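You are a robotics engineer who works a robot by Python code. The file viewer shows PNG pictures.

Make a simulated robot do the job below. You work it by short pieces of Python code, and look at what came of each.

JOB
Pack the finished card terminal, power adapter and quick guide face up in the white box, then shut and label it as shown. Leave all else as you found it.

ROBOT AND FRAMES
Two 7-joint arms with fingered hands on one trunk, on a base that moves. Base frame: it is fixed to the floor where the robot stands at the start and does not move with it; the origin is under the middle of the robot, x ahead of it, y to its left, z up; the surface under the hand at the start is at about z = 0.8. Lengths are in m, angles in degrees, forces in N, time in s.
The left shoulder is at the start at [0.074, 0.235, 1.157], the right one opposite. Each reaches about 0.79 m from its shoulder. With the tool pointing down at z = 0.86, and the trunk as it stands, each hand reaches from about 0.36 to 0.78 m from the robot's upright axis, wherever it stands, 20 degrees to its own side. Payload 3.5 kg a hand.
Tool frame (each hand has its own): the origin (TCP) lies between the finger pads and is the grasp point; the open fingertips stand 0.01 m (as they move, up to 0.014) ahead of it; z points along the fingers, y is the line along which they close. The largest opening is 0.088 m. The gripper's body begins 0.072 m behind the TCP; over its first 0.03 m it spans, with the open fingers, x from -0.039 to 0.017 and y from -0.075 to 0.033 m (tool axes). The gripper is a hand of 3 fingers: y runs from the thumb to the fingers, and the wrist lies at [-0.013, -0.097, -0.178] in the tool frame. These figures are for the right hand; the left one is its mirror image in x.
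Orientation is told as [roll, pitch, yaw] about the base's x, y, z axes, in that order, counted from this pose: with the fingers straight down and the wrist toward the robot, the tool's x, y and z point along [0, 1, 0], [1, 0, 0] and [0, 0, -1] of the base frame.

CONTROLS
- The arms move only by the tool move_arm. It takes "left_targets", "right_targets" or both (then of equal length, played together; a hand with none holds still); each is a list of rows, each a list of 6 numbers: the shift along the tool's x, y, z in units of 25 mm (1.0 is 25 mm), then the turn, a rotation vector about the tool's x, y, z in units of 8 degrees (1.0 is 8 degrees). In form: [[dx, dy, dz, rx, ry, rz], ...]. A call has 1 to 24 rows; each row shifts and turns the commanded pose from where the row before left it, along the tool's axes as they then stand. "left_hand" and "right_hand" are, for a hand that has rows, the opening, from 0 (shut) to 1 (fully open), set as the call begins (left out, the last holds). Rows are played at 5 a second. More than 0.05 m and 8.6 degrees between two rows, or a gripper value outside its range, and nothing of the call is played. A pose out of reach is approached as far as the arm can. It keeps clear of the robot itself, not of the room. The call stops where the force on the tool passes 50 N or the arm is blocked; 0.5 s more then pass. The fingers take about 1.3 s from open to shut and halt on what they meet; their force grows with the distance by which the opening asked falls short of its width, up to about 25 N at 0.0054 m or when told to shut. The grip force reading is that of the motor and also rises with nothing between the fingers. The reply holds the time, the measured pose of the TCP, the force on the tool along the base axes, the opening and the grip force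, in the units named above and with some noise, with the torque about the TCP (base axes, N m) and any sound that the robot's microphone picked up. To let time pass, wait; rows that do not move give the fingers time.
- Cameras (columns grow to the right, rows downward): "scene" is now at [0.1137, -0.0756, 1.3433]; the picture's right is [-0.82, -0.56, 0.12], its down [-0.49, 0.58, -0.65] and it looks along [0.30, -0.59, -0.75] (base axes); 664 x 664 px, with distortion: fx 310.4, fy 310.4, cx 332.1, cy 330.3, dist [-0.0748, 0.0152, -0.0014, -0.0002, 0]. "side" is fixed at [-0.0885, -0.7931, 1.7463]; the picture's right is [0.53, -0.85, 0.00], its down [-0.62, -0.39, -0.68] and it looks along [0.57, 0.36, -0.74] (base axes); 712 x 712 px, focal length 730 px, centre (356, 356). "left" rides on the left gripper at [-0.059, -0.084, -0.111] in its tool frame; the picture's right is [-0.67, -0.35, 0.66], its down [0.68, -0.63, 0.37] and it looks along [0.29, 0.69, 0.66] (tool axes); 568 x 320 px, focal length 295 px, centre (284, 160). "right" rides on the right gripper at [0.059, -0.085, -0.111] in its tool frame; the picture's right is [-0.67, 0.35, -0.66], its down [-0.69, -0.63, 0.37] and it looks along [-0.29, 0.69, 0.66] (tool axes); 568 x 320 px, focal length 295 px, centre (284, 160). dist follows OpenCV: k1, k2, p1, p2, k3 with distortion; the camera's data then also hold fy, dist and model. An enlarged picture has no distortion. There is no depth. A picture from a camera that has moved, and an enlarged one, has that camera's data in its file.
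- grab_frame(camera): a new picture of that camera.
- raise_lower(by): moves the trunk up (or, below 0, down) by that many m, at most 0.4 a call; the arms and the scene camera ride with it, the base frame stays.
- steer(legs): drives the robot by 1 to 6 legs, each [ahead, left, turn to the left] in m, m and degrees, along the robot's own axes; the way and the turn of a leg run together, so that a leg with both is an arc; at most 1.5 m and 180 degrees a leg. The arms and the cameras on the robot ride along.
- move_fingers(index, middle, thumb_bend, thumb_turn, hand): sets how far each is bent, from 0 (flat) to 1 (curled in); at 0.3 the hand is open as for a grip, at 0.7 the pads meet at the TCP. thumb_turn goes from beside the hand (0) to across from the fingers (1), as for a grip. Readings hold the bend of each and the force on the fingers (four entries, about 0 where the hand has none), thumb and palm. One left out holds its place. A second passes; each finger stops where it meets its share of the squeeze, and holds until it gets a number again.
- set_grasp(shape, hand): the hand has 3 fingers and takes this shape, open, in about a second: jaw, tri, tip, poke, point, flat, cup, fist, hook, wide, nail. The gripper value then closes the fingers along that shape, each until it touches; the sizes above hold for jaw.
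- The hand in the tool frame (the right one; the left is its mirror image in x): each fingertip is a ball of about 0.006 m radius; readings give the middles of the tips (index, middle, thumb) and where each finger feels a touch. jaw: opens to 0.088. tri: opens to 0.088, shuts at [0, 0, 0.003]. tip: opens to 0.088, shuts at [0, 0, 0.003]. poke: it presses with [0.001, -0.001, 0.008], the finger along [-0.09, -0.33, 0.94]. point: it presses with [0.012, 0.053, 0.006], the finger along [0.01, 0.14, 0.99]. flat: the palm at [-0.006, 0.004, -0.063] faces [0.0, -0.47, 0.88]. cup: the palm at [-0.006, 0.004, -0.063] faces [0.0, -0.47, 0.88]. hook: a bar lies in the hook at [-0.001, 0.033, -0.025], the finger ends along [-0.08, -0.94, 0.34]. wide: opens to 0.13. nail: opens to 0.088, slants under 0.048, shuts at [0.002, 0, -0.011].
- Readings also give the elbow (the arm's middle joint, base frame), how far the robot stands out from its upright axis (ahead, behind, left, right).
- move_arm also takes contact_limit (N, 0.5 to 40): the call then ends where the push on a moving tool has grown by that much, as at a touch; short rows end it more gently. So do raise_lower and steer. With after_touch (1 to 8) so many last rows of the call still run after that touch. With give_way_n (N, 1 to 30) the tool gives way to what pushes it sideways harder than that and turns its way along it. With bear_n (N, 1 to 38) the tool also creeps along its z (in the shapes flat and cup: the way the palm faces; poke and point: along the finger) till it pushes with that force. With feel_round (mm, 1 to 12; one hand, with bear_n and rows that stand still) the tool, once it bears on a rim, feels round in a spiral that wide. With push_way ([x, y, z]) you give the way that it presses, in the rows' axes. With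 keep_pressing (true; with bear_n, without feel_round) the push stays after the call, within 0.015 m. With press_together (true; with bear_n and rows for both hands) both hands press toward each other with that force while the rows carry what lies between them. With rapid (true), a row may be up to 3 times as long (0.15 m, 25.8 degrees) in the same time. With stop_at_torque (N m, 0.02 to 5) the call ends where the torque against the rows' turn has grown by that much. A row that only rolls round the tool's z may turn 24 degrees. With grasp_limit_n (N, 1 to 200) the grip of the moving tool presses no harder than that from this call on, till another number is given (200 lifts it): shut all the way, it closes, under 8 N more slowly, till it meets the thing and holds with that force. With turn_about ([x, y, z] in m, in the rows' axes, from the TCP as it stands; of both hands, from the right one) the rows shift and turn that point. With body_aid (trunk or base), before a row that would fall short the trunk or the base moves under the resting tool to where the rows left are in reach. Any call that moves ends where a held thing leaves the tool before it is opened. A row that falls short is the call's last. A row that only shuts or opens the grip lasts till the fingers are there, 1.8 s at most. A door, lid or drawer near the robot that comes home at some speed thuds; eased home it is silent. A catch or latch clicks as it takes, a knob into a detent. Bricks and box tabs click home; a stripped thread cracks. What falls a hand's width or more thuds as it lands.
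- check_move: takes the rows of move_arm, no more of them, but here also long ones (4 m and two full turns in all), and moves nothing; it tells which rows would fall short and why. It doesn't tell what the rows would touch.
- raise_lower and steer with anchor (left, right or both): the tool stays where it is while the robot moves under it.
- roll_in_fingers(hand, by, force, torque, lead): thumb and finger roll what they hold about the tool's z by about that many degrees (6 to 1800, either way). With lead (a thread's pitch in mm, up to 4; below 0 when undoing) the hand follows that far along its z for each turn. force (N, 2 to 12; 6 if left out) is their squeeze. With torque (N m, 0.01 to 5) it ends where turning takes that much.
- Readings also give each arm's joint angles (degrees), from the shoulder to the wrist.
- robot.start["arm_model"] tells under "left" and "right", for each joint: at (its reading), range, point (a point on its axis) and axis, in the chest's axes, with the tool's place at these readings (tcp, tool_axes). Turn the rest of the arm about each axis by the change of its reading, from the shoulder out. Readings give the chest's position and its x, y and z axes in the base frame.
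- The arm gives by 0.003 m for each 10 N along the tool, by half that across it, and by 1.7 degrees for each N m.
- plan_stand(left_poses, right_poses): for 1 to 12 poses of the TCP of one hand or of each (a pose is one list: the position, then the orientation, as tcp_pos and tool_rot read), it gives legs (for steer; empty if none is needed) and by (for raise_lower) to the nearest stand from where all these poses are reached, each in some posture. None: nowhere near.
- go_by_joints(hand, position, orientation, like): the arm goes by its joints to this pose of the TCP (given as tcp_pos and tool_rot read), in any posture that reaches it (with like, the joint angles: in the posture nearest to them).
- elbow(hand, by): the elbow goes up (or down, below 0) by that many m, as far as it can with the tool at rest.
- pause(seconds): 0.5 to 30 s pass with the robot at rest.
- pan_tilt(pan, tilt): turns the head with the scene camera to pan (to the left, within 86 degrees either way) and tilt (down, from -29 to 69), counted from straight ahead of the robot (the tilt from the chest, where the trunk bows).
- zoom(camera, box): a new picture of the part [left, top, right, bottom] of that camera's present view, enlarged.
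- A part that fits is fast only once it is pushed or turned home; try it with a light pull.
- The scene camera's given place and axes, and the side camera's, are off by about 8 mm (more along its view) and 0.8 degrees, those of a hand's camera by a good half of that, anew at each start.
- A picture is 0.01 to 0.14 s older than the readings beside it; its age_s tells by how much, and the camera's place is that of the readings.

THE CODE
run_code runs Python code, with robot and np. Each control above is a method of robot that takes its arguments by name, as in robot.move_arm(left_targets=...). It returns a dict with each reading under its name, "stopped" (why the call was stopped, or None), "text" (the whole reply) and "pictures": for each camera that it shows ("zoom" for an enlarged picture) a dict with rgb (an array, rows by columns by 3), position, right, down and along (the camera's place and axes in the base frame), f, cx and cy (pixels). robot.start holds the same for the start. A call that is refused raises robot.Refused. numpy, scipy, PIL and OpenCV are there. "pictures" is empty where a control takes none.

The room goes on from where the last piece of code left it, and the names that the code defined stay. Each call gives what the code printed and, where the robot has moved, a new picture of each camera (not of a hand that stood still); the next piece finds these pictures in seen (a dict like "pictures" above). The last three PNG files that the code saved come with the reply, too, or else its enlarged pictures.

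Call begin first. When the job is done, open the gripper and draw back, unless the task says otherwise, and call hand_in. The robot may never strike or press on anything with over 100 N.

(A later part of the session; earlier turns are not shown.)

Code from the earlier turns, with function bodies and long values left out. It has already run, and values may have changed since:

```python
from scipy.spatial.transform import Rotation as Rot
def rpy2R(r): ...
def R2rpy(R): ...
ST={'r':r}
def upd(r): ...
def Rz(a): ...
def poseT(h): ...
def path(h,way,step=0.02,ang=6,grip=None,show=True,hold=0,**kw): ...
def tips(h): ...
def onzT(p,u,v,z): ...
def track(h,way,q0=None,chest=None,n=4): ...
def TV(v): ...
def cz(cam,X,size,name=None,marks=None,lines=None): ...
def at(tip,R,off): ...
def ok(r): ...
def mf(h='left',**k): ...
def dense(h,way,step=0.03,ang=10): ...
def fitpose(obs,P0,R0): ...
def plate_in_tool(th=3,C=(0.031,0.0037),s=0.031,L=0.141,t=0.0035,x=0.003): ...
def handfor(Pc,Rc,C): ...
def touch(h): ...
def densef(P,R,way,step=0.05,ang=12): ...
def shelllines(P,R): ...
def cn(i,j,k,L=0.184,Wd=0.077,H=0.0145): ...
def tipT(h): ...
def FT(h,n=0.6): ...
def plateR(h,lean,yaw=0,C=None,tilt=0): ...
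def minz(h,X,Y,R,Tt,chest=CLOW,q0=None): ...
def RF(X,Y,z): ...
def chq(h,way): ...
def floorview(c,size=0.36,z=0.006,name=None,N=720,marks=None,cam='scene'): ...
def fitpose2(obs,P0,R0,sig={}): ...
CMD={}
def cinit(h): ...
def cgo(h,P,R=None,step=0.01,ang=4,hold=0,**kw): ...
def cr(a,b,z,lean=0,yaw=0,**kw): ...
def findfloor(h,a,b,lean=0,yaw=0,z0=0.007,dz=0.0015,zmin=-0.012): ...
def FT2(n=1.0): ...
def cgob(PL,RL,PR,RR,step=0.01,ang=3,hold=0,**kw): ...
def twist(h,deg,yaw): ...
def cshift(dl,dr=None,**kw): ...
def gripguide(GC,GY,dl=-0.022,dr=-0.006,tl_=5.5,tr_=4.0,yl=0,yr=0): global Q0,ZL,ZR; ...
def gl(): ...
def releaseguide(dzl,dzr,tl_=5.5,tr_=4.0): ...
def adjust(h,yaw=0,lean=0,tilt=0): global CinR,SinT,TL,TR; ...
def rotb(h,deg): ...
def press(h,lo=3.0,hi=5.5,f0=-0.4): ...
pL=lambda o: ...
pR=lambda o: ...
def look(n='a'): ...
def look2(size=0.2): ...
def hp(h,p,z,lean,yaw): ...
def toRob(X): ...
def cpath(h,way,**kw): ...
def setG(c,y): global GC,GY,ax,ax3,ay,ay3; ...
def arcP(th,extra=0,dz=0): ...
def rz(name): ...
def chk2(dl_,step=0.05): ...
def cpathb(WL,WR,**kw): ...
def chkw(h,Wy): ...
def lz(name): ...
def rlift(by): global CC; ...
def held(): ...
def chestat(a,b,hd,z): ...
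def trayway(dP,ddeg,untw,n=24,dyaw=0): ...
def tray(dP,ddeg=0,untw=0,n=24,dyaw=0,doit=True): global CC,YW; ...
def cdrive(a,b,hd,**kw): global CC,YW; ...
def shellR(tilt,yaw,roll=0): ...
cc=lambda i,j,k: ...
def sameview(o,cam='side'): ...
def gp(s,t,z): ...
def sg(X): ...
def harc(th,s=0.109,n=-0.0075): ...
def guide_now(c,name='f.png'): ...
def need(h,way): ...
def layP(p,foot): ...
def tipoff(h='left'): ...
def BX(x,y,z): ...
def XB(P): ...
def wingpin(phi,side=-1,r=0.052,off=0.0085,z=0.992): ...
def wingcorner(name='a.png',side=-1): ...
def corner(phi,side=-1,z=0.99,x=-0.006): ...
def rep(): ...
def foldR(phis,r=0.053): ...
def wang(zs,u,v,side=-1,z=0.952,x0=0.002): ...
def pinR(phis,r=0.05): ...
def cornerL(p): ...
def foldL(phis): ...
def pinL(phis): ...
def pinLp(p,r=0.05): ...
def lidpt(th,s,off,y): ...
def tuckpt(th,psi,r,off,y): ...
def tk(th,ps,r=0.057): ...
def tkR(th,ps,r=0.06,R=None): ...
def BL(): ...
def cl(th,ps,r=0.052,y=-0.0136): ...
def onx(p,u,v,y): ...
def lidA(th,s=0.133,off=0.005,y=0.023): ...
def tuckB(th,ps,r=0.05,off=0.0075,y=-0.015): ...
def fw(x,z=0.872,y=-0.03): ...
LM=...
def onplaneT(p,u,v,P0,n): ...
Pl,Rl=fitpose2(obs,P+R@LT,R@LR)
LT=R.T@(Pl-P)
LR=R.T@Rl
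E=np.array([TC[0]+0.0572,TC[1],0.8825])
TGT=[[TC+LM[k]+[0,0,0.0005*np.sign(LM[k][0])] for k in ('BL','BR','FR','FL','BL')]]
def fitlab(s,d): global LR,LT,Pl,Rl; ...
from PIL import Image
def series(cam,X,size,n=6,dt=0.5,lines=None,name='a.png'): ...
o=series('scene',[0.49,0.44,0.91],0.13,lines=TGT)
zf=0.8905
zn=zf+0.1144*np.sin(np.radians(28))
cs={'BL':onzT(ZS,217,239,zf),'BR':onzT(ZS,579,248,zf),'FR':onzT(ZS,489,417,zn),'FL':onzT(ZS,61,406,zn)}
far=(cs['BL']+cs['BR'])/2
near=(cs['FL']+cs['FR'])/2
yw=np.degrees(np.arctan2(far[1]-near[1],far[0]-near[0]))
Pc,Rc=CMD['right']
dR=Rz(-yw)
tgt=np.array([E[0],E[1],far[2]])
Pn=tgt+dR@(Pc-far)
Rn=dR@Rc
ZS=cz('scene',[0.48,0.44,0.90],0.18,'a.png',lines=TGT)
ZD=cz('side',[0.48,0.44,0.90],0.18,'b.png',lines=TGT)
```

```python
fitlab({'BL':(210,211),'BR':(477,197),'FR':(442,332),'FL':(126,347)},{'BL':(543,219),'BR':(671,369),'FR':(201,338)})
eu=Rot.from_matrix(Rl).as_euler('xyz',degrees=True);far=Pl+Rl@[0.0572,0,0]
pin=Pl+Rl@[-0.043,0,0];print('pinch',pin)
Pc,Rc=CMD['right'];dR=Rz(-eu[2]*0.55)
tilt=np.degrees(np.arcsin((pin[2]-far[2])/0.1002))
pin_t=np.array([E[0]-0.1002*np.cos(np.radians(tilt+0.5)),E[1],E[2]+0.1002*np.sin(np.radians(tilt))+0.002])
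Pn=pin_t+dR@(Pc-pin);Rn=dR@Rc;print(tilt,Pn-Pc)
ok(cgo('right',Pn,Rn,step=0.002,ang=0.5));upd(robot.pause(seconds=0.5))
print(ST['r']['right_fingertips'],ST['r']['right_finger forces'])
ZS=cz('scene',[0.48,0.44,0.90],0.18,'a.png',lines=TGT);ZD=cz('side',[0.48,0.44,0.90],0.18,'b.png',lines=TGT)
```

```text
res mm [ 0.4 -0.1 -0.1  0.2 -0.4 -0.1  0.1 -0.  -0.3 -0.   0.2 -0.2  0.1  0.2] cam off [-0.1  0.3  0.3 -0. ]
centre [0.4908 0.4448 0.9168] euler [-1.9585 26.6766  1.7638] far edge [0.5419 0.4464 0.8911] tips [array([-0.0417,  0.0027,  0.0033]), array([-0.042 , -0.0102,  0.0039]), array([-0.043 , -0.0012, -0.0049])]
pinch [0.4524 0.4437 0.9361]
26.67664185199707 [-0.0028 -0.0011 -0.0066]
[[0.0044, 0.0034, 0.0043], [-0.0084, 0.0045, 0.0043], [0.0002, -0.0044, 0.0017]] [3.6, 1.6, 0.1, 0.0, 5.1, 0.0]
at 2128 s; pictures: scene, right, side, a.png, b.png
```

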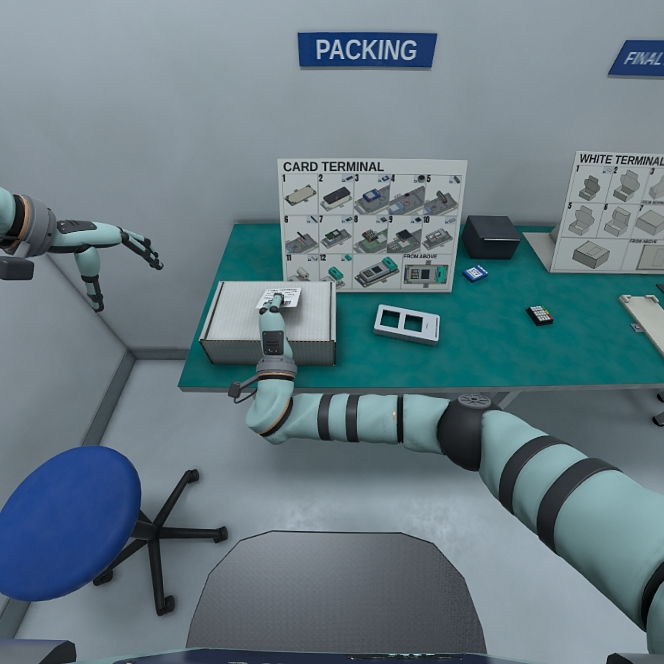

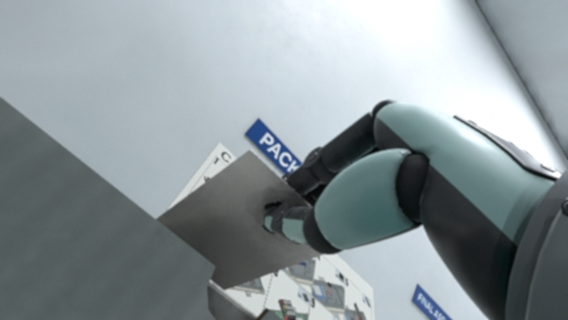

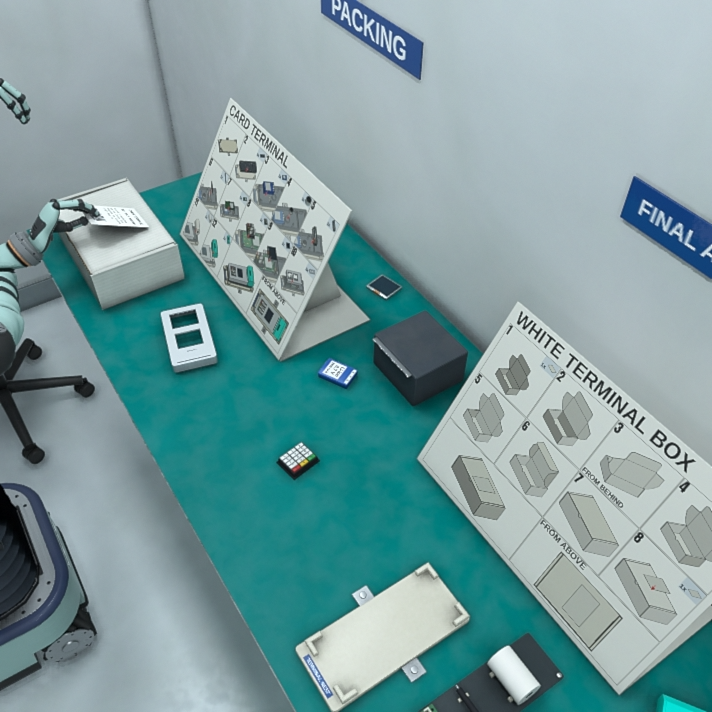

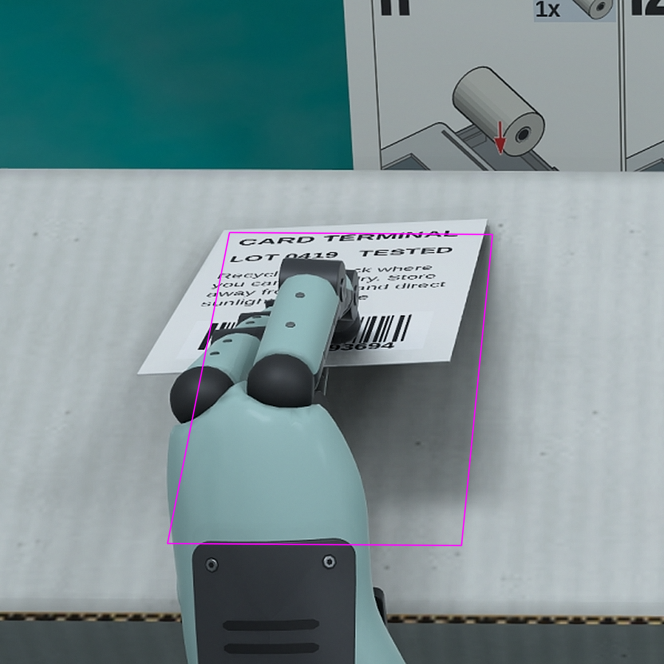

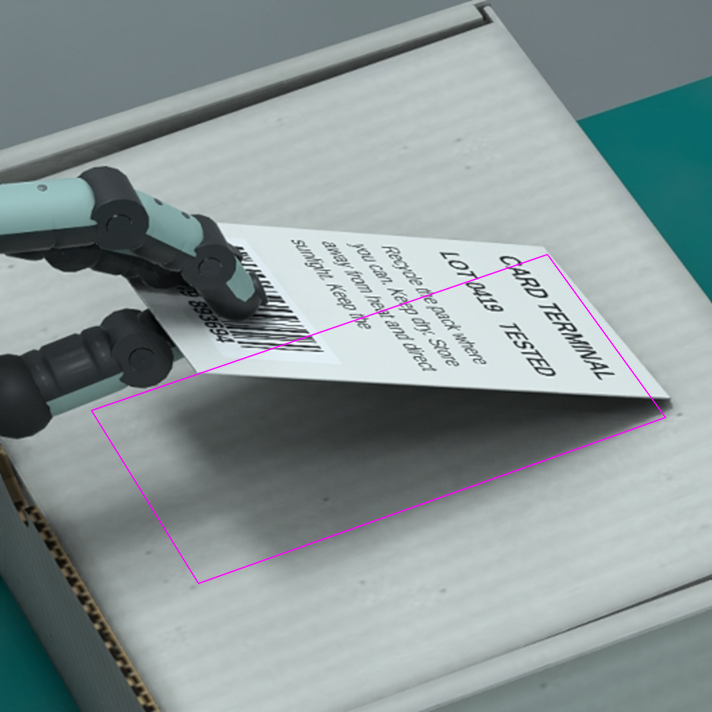

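```python
Pc,Rc=CMD['right'];off_pin=Pc-pin_t
def pinat(t,db=-0.0007): return np.array([E[0]-0.0005-0.1002*np.cos(np.radians(t)),E[1]+db,E[2]+0.1002*np.sin(np.radians(t))])+off_pin
ok(cgo('right',pinat(26.5),Rc,step=0.001))
ok(cpath('right',[(pinat(t),Rc) for t in np.linspace(26,15,12)],contact_limit=3))
print(FT('right'),tips('right'))
ZS=cz('scene',[0.48,0.44,0.90],0.18,'a.png',lines=TGT);ZD=cz('side',[0.48,0.44,0.90],0.18,'b.png',lines=TGT)
```

```text
(array([0.2397, 0.6652, 0.4   ]), array([ 0.017 , -0.0362,  0.    ]), [4.3, 1.8, 0.0, 0.0, 5.8, 0.0]) [[0.4444 0.4456 0.9125]
 [0.4444 0.431  0.9133]
 [0.4402 0.4409 0.9056]]
at 2133 s; pictures: scene, right, side, a.png, b.png
```

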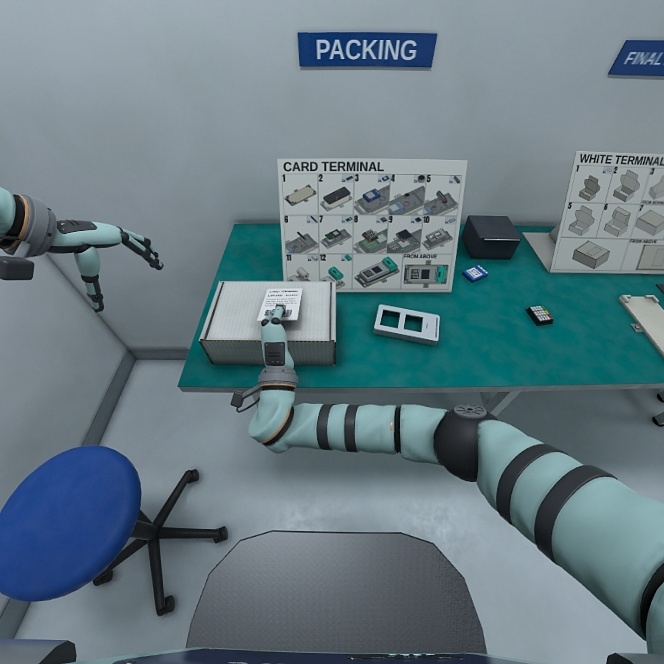

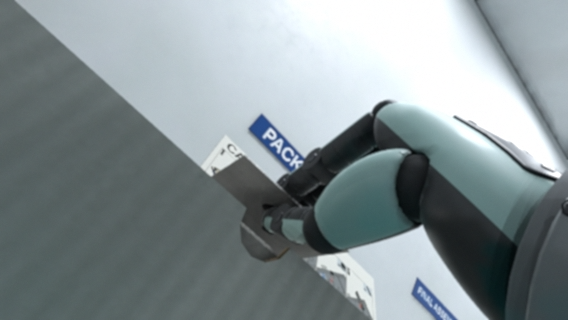

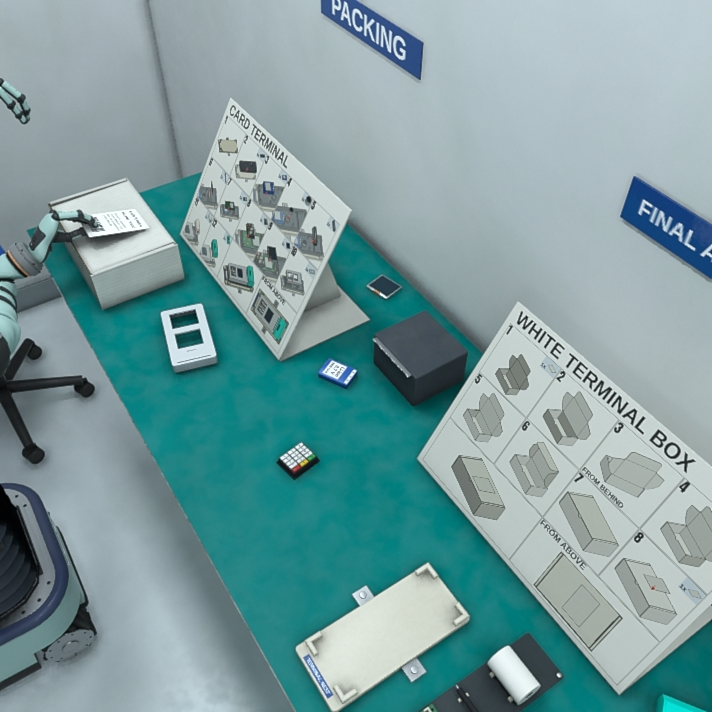

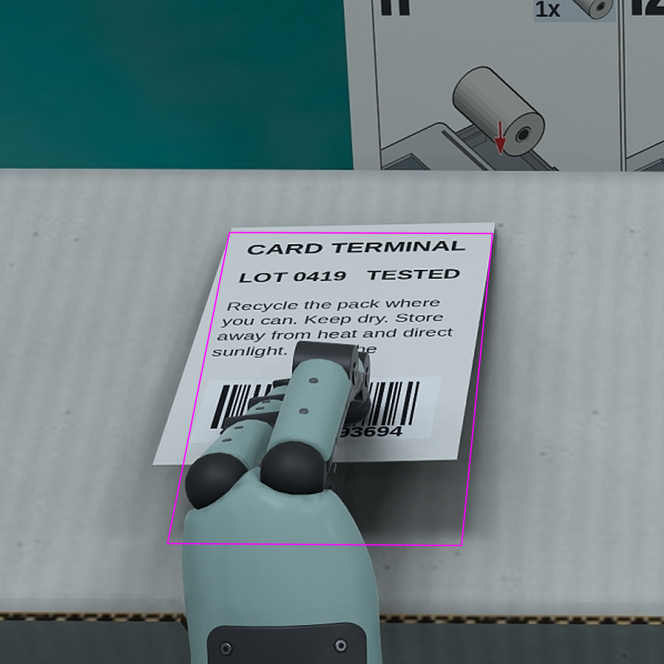

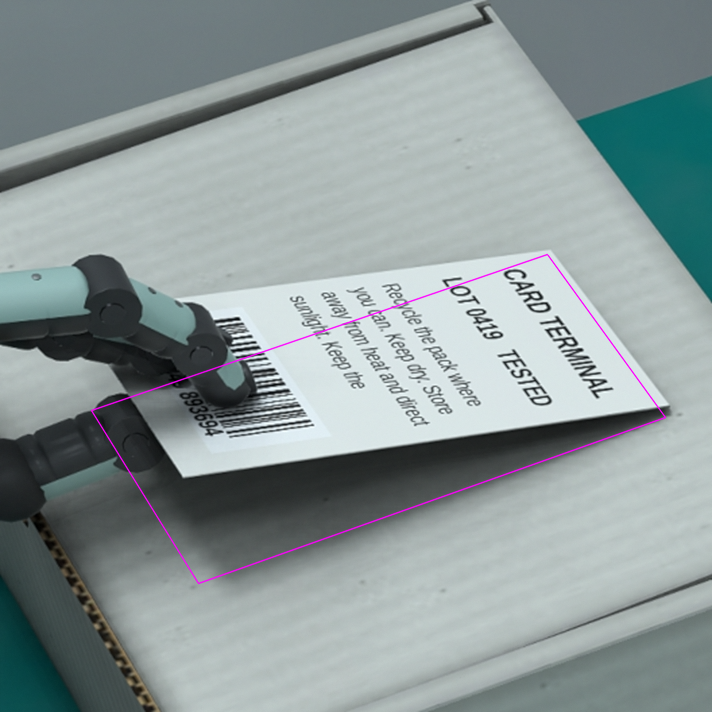

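```python
fitlab({'BL':(231,227),'BR':(494,223),'FR':(457,459),'FL':(153,464)},{'BL':(551,250),'BR':(669,406),'FR':(183,477)})
upd(robot.set_grasp(shape='point',hand='left'));upd(robot.pause(seconds=0.8))
OL=np.array(ST['r']['left_fingertips'][0]);print(OL,ST['r']['right_finger forces'])
RLp=rpy2R([0,5,-72])
wl=[(at([0.50,0.55,1.0],RLp,OL),RLp),(at([0.529,0.4425,0.93],RLp,OL),RLp)]
print(chq('left',wl+[(at([0.529,0.4425,0.885],RLp,OL),RLp)]));track('left',dense('left',wl+[(at([0.529,0.4425,0.885],RLp,OL),RLp)],0.1,25))
need('left',wl);ok(path('left',wl,step=0.012));cinit('left');print(tips('left'))
ZS=cz('scene',[0.48,0.44,0.90],0.18,'a.png',lines=TGT);ZD=cz('side',[0.48,0.44,0.90],0.18,'b.png',lines=TGT)
```

```text
res mm [ 0.1  0.1  0.2 -0.1 -0.2 -0.  -0.1 -0.1 -0.2 -0.1 -0.  -0.   0.2  0.1] cam off [-0.   0.1  0.1 -0.1]
centre [0.4838 0.4415 0.8975] euler [-1.4542 12.8111  0.0867] far edge [0.5396 0.4416 0.8848] tips [array([-0.0418,  0.004 ,  0.0059]), array([-0.042 , -0.0107,  0.0064]), array([-0.0443, -0.0005, -0.0018])]
[-0.0112  0.0525  0.0002] [3.9, 1.4, 0.1, 0.0, 5.1, 0.1]
every row is in reach
[0.43  0.614 1.032] [ 57  73 -32  97 120 -86   7] err 0.000 margin 44 elbow [0.1381 0.82   1.1391]
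[0.494 0.603 1.005] [ 71  58 -43  67 131 -99 -20] err 0.000 margin 33 elbow [0.2088 0.7556 1.1354]
[0.509 0.549 0.97 ] [ 73  52 -50  65 126 -90 -22] err 0.000 margin 38 elbow [0.2273 0.7277 1.1262]
[0.523 0.496 0.935] [ 77  45 -60  60 125 -80 -25] err 0.000 margin 39 elbow [0.2471 0.6911 1.1249]
[0.523 0.496 0.89 ] [ 74  42 -60  57 122 -76 -30] err 0.000 margin 42 elbow [0.2454 0.684  1.1017]
t=2140.4 stopped=None
 l T[0.5245 0.4971 0.9325] rpyT[  0.    5.  -71.9] F_T[-0.6  0.3  0.6] gap 0.0806 gf 0.0 ff [0.0, 0.0, 0.1, 0.0, 0.0, 0.1] J[ 68  38 -36  61 111 -95 -18]
[[0.5297 0.4436 0.9282]
 [0.532  0.5017 0.9809]
 [0.5187 0.4655 0.9532]]
at 2140 s; pictures: scene, left, side, a.png, b.png
```

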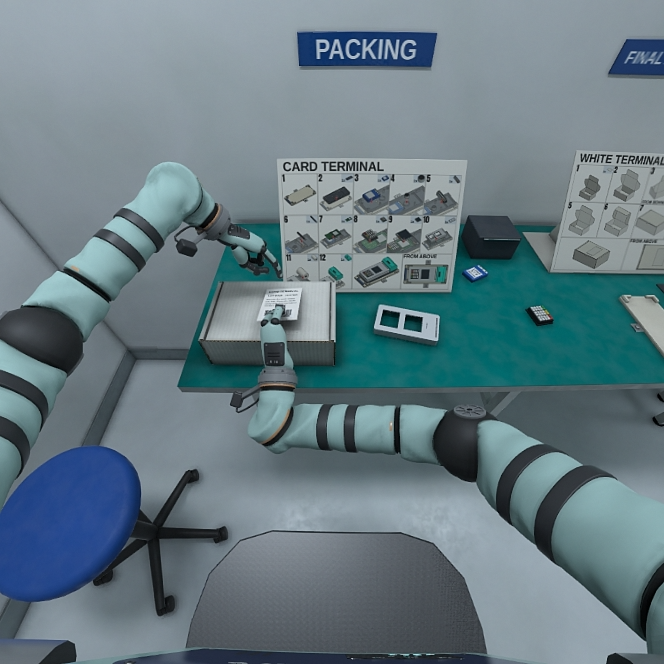

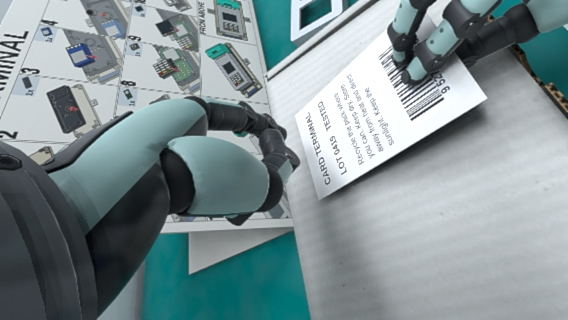

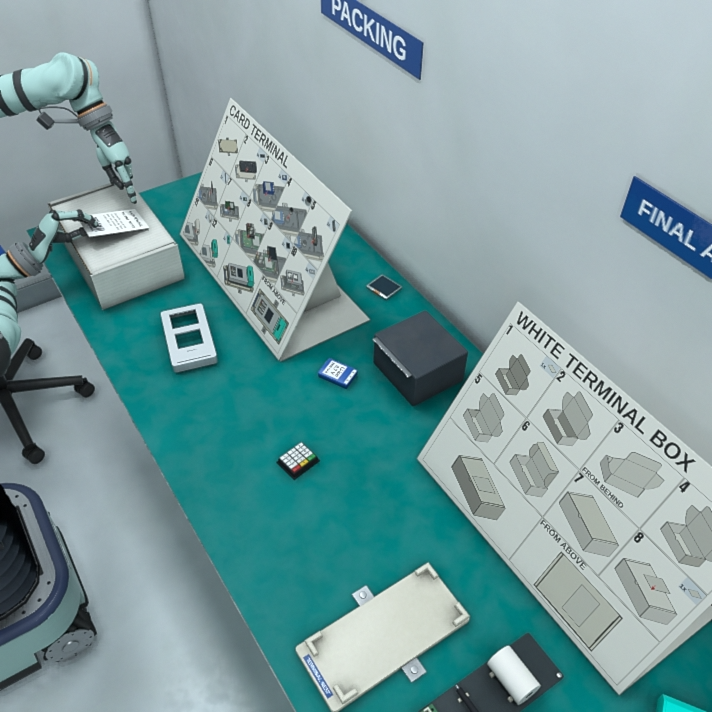

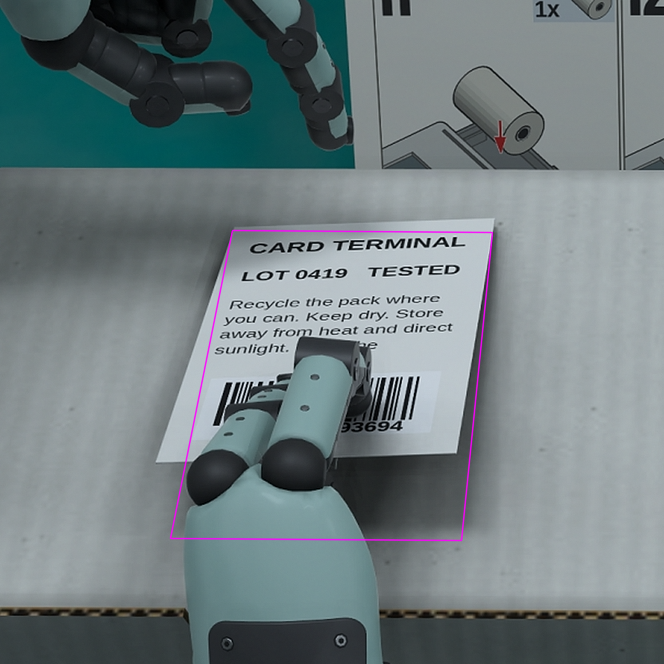

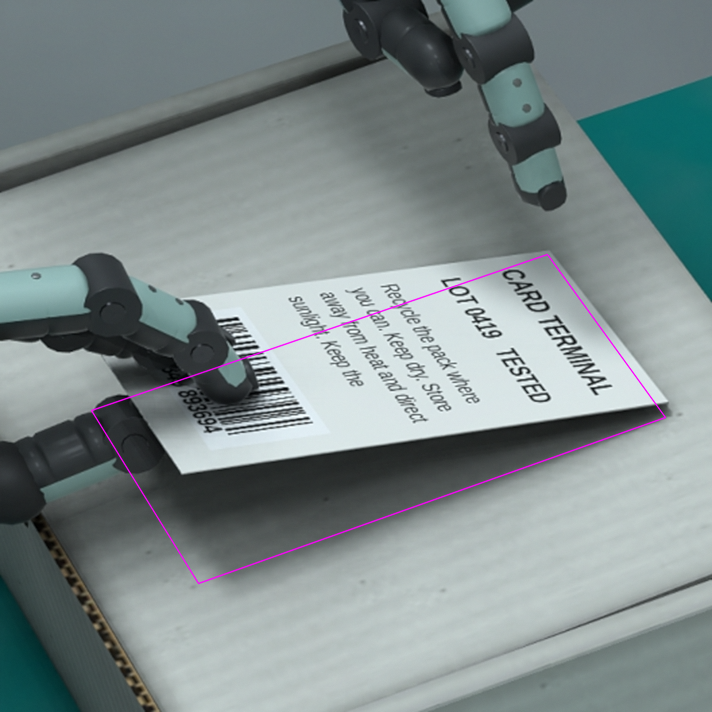

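```python
Pc,Rc=CMD['right']
ok(cgo('right',Pc+[-0.0007,0.0008,-0.001],Rc,step=0.0006))
OL=np.array(ST['r']['left_fingertips'][0])
ok(cgo('left',at([0.529,0.442,0.902],RLp,OL),RLp,step=0.005,contact_limit=2))
for z in np.arange(0.899,0.884,-0.0015):
    r=cgo('left',at([0.529,0.442,z],RLp,OL),RLp,step=0.0015);r=upd(robot.pause(seconds=0.5))
    print(round(z,4),tips('left')[0],r['left_finger forces'][0],np.round(TV(r['left_wrist_force']),1),r['right_finger forces'],[l for l in r['text'].split('\n') if 'heard' in l])
    if r['left_finger forces'][0]>1.5: break
ZS=cz('scene',[0.48,0.44,0.90],0.18,'a.png',lines=TGT);ZD=cz('side',[0.48,0.44,0.90],0.18,'b.png',lines=TGT)
```

```text
0.899 [0.5276 0.4433 0.9011] 0.0 [-0.2  0.7  0. ] [3.9, 1.2, 0.0, 0.0, 5.0, 0.0] []
0.8975 [0.5275 0.4428 0.8992] 0.0 [-0.1  0.  -0.3] [4.1, 1.3, 0.1, 0.0, 5.0, 0.0] []
0.896 [0.5275 0.4444 0.8977] 0.0 [ 0.7 -0.   0. ] [4.0, 1.2, 0.0, 0.1, 5.0, 0.1] []
0.8945 [0.5299 0.4421 0.8968] 0.1 [ 0.2 -0.1  0.1] [3.7, 1.3, 0.0, 0.0, 4.9, 0.0] []
0.893 [0.5277 0.4435 0.8957] 0.0 [ 0.2 -0.8  0.7] [3.8, 1.3, 0.0, 0.1, 4.9, 0.0] []
0.8915 [0.5271 0.4419 0.8943] 0.0 [ 0.3 -0.4 -0.8] [4.3, 1.4, 0.0, 0.0, 5.4, 0.0] []
0.89 [0.5279 0.4421 0.8924] 0.3 [ 0.8 -0.2  0.1] [4.4, 1.1, 0.0, 0.1, 5.3, 0.1] []
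0.8885 [0.5286 0.4441 0.8923] 2.7 [ 0.3 -0.3  2.3] [4.3, 1.0, 0.0, 0.0, 5.5, 0.0] []
at 2151 s; pictures: scene, left, side, a.png, b.png
```

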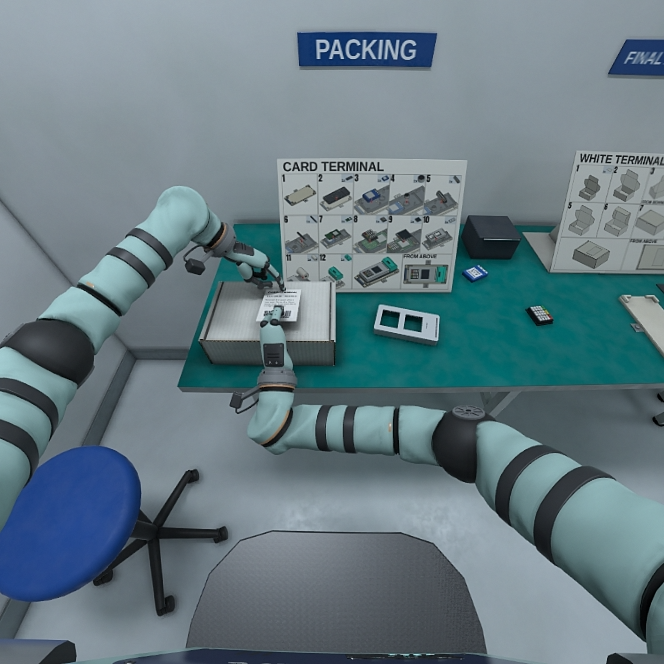

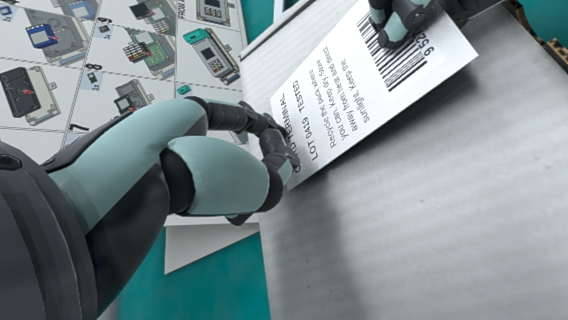

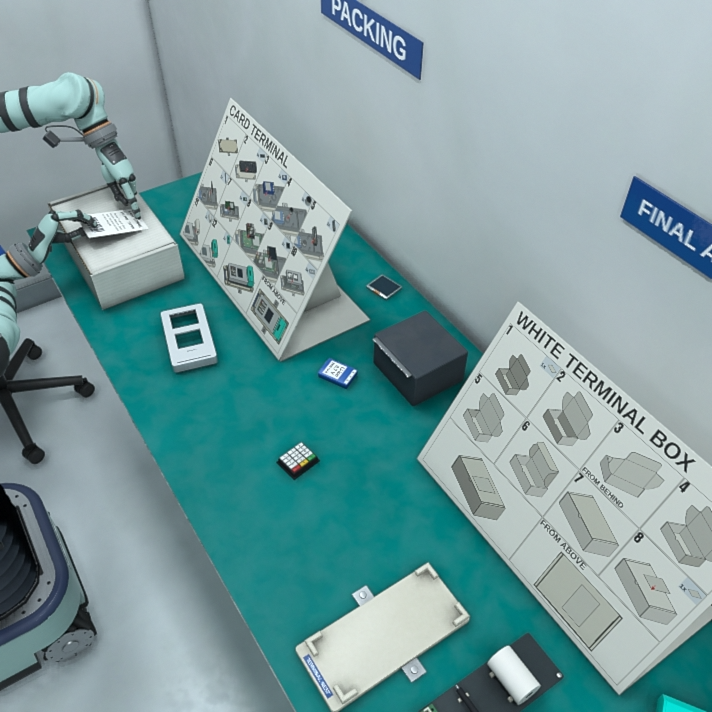

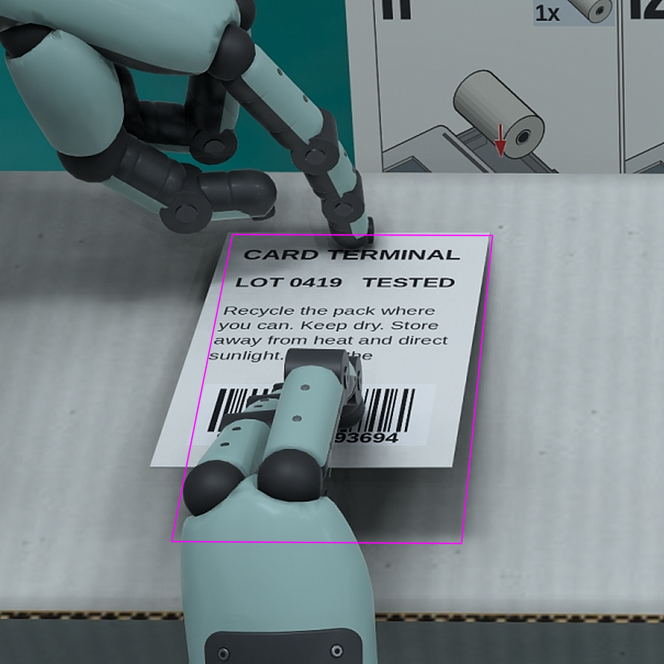

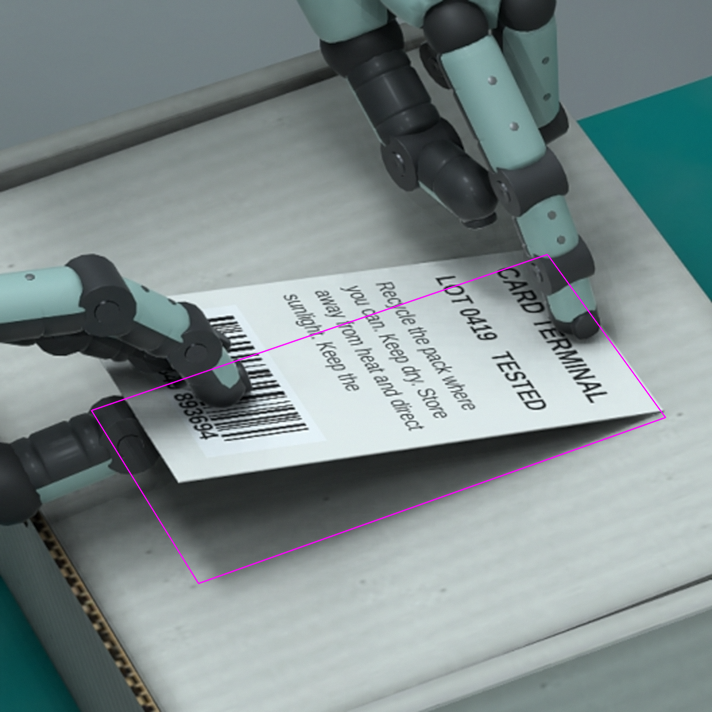

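```python
ok(cgo('left',CMD['left'][0]+[0,0,-0.0008],RLp,step=0.001))
r=mf('right',index=0.45,middle=0.45);print(tips('right'),r['right_finger forces'],r['left_finger forces'],r['right_bend'])
ZD=cz('side',[0.48,0.44,0.90],0.18,'a.png',lines=TGT)
Pc,Rc=CMD['right']
r=cgo('right',Pc+[-0.012,0,0.0],Rc,step=0.0015);r=upd(robot.pause(seconds=0.5));print(tips('right')[2],r['right_finger forces'],r['left_finger forces'])
ZD=cz('side',[0.48,0.44,0.90],0.18,'b.png',lines=TGT)
```

```text
[[0.4496 0.446  0.922 ]
 [0.4464 0.4325 0.9225]
 [0.4385 0.442  0.9027]] [0.0, 0.1, 0.1, 0.0, 0.5, 0.0] [4.2, 0.1, 0.0, 0.0, 0.0, 0.0] [0.56, 0.6, 0.71, 1.0]
[0.4276 0.4422 0.903 ] [0.1, 0.1, 0.0, 0.1, 0.3, 0.0] [3.7, 0.1, 0.1, 0.0, 0.0, 0.1]
at 2156 s; pictures: scene, right, side, a.png, b.png
```

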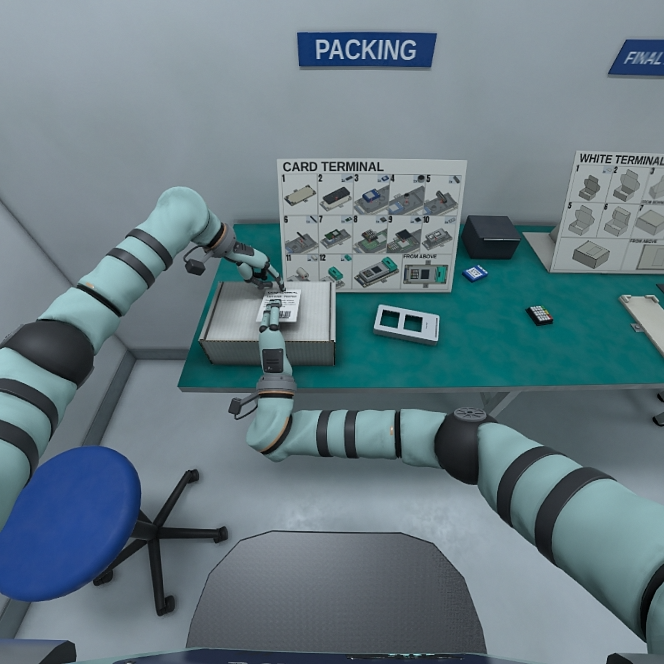

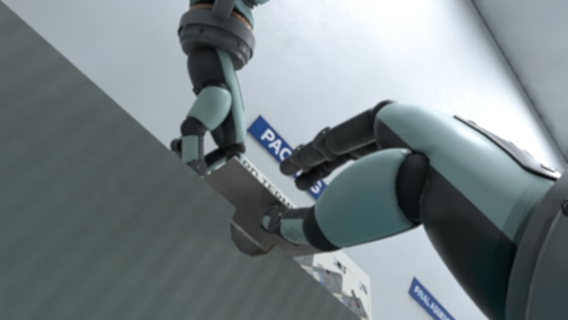

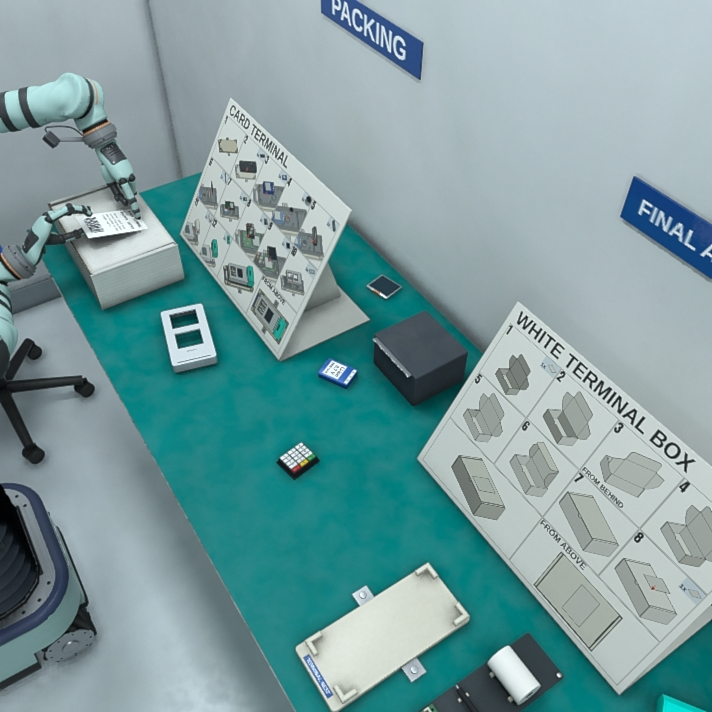

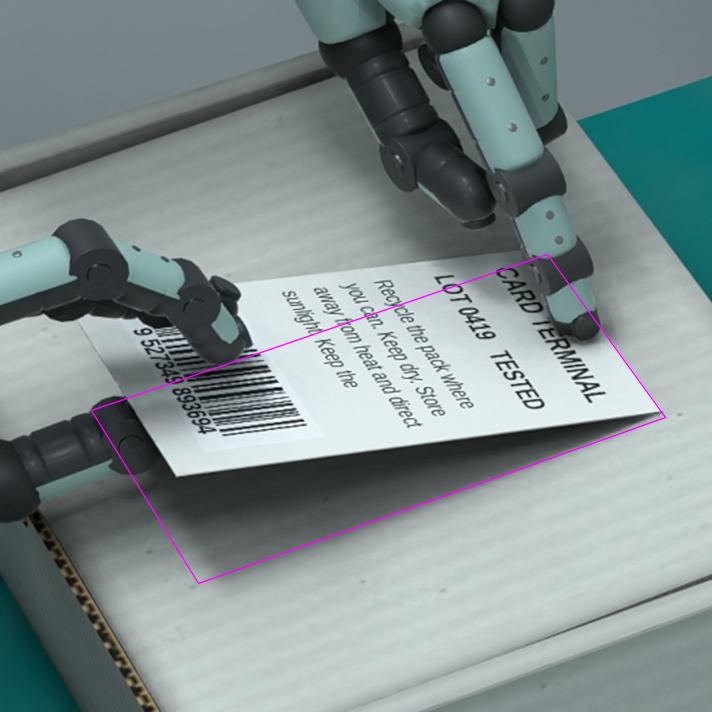

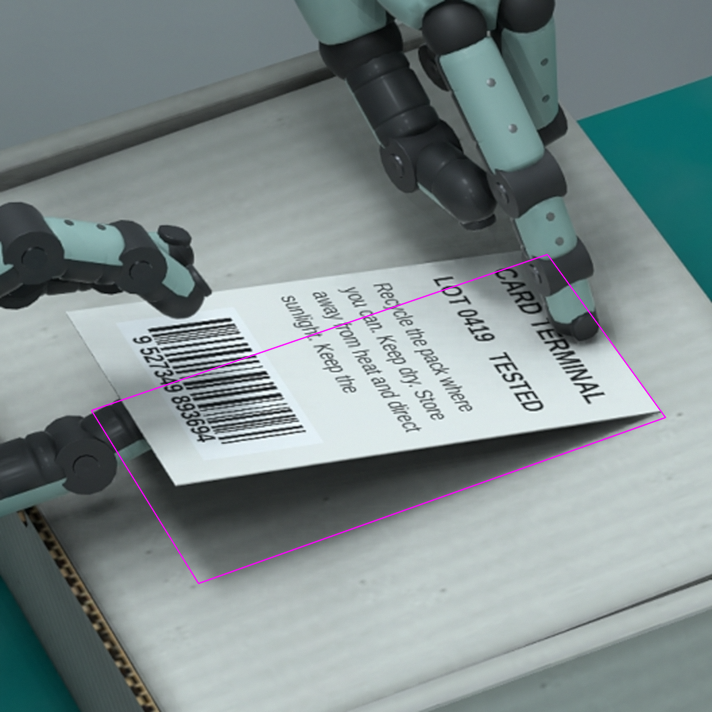

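```python
Pc,Rc=CMD['right']
r=cgo('right',Pc+[-0.014,0,-0.001],Rc,step=0.0012);print([l for l in r['text'].split('\n') if 'heard' in l])
r=upd(robot.pause(seconds=0.7));print(tips('right')[2],r['right_finger forces'],r['left_finger forces'])
ok(cgo('right',Pc+[-0.035,0,0.015],Rc,step=0.006))
ZS=cz('scene',[0.48,0.44,0.89],0.2,'a.png',lines=TGT);ZD=cz('side',[0.48,0.44,0.89],0.18,'b.png',lines=TGT)
```

```text
[]
[0.4137 0.4438 0.9032] [0.1, 0.1, 0.0, 0.1, 0.1, 0.1] [2.5, 0.0, 0.1, 0.0, 0.0, 0.0]
at 2162 s; pictures: scene, right, left, side, a.png, b.png
```

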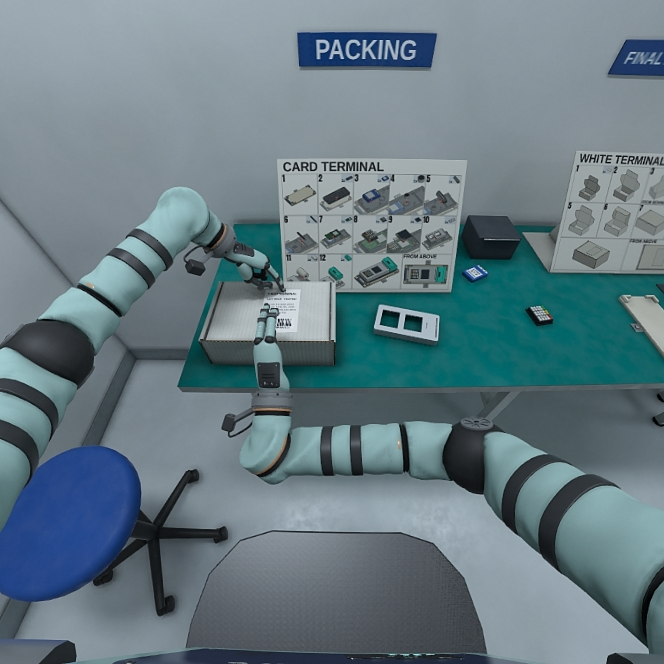

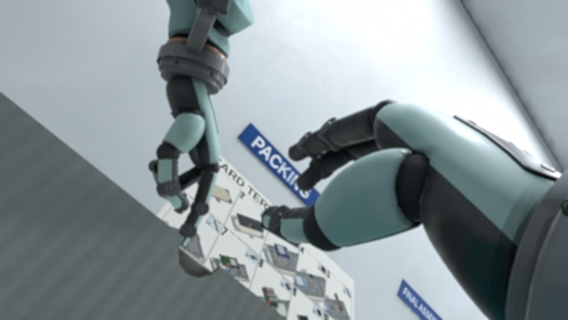

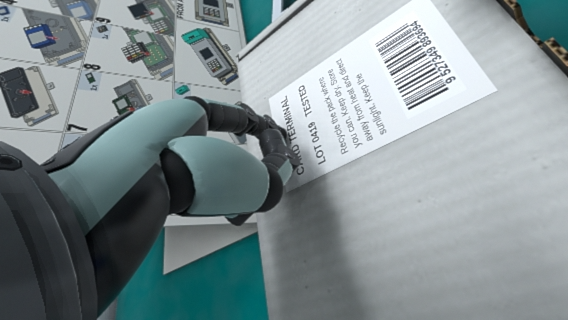

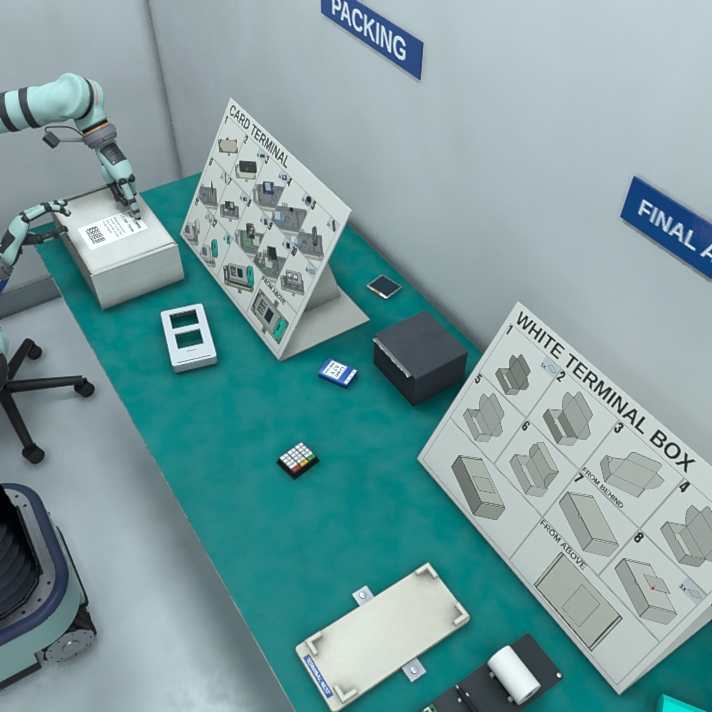

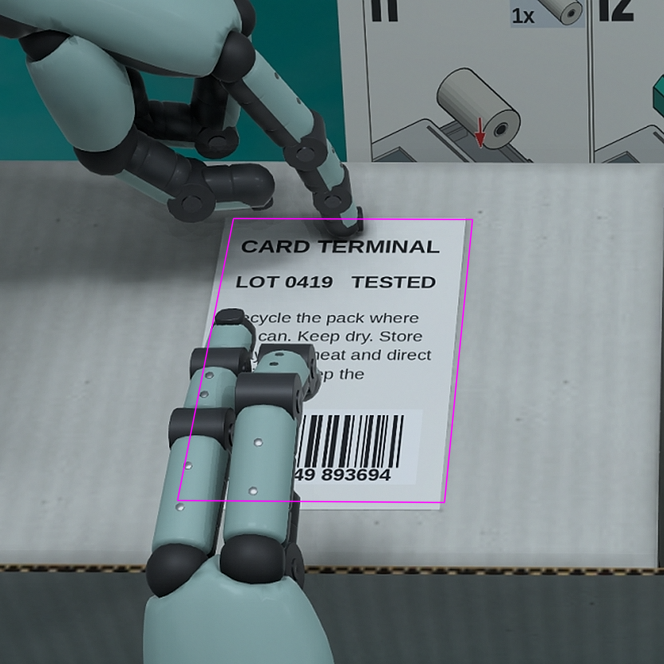

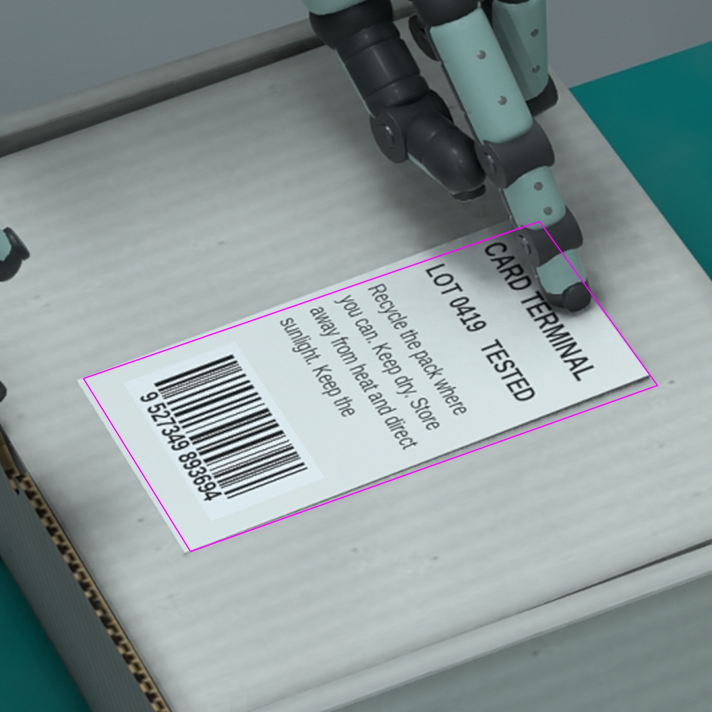

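```python
wr=[(np.array([0.39,0.42,0.99]),rpy2R([0,-55,10])),(np.array([0.40,0.15,1.03]),rpy2R([0,-15,20]))]
need('right',wr);ok(path('right',wr,step=0.015))
def press(a,b,F=8,first=False):
    if not first:
        ok(cgo('left',at([a,b,0.905],RLp,OL),RLp,step=0.012))
        ok(cgo('left',at([a,b,0.893],RLp,OL),RLp,step=0.004,contact_limit=3))
    for i in range(12):
        r=cgo('left',CMD['left'][0]+[0,0,-0.0015],RLp,step=0.0015);tx=r['text'];r=upd(robot.pause(seconds=0.5))
        f=max(r['left_finger forces'][0],TV(r['left_wrist_force'])[2])
        if 'heard' in tx+r['text']: print([l for l in (tx+r['text']).split('\n') if 'heard' in l])
        if f>F-1.2: break
    r=upd(robot.pause(seconds=1.2));print('pressed',np.round(tips('left')[0],4),r['left_finger forces'][0],np.round(TV(r['left_wrist_force']),1))
    ok(cgo('left',CMD['left'][0]+[0,0,0.02],RLp,step=0.004))
press(0,0,first=True)
press(0.4815,0.443)
ok(cgo('left',at([0.50,0.56,0.97],RLp,OL),RLp,step=0.015))
ZS=cz('scene',[0.48,0.44,0.89],0.2,'a.png',lines=TGT);ZD=cz('side',[0.48,0.44,0.89],0.18,'b.png')
```

```text
t=2167.6 stopped=None
 r T[0.3984 0.1514 1.0297] rpyT[  0.2 -15.2  19.8] F_T[ 0.7 -0.6  0.9] gap 0.0309 gf 0.1 ff [0.0, 0.1, 0.0, 0.0, 0.0, 0.1] J[ 57  72 -40 130  70 -77  76]
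pressed [0.5272 0.4417 0.8912] 9.0 [0.5 2.2 8.4]
pressed [0.4813 0.4424 0.8891] 8.2 [0.3 0.7 8.9]
at 2189 s; pictures: scene, right, left, side, a.png, b.png
```

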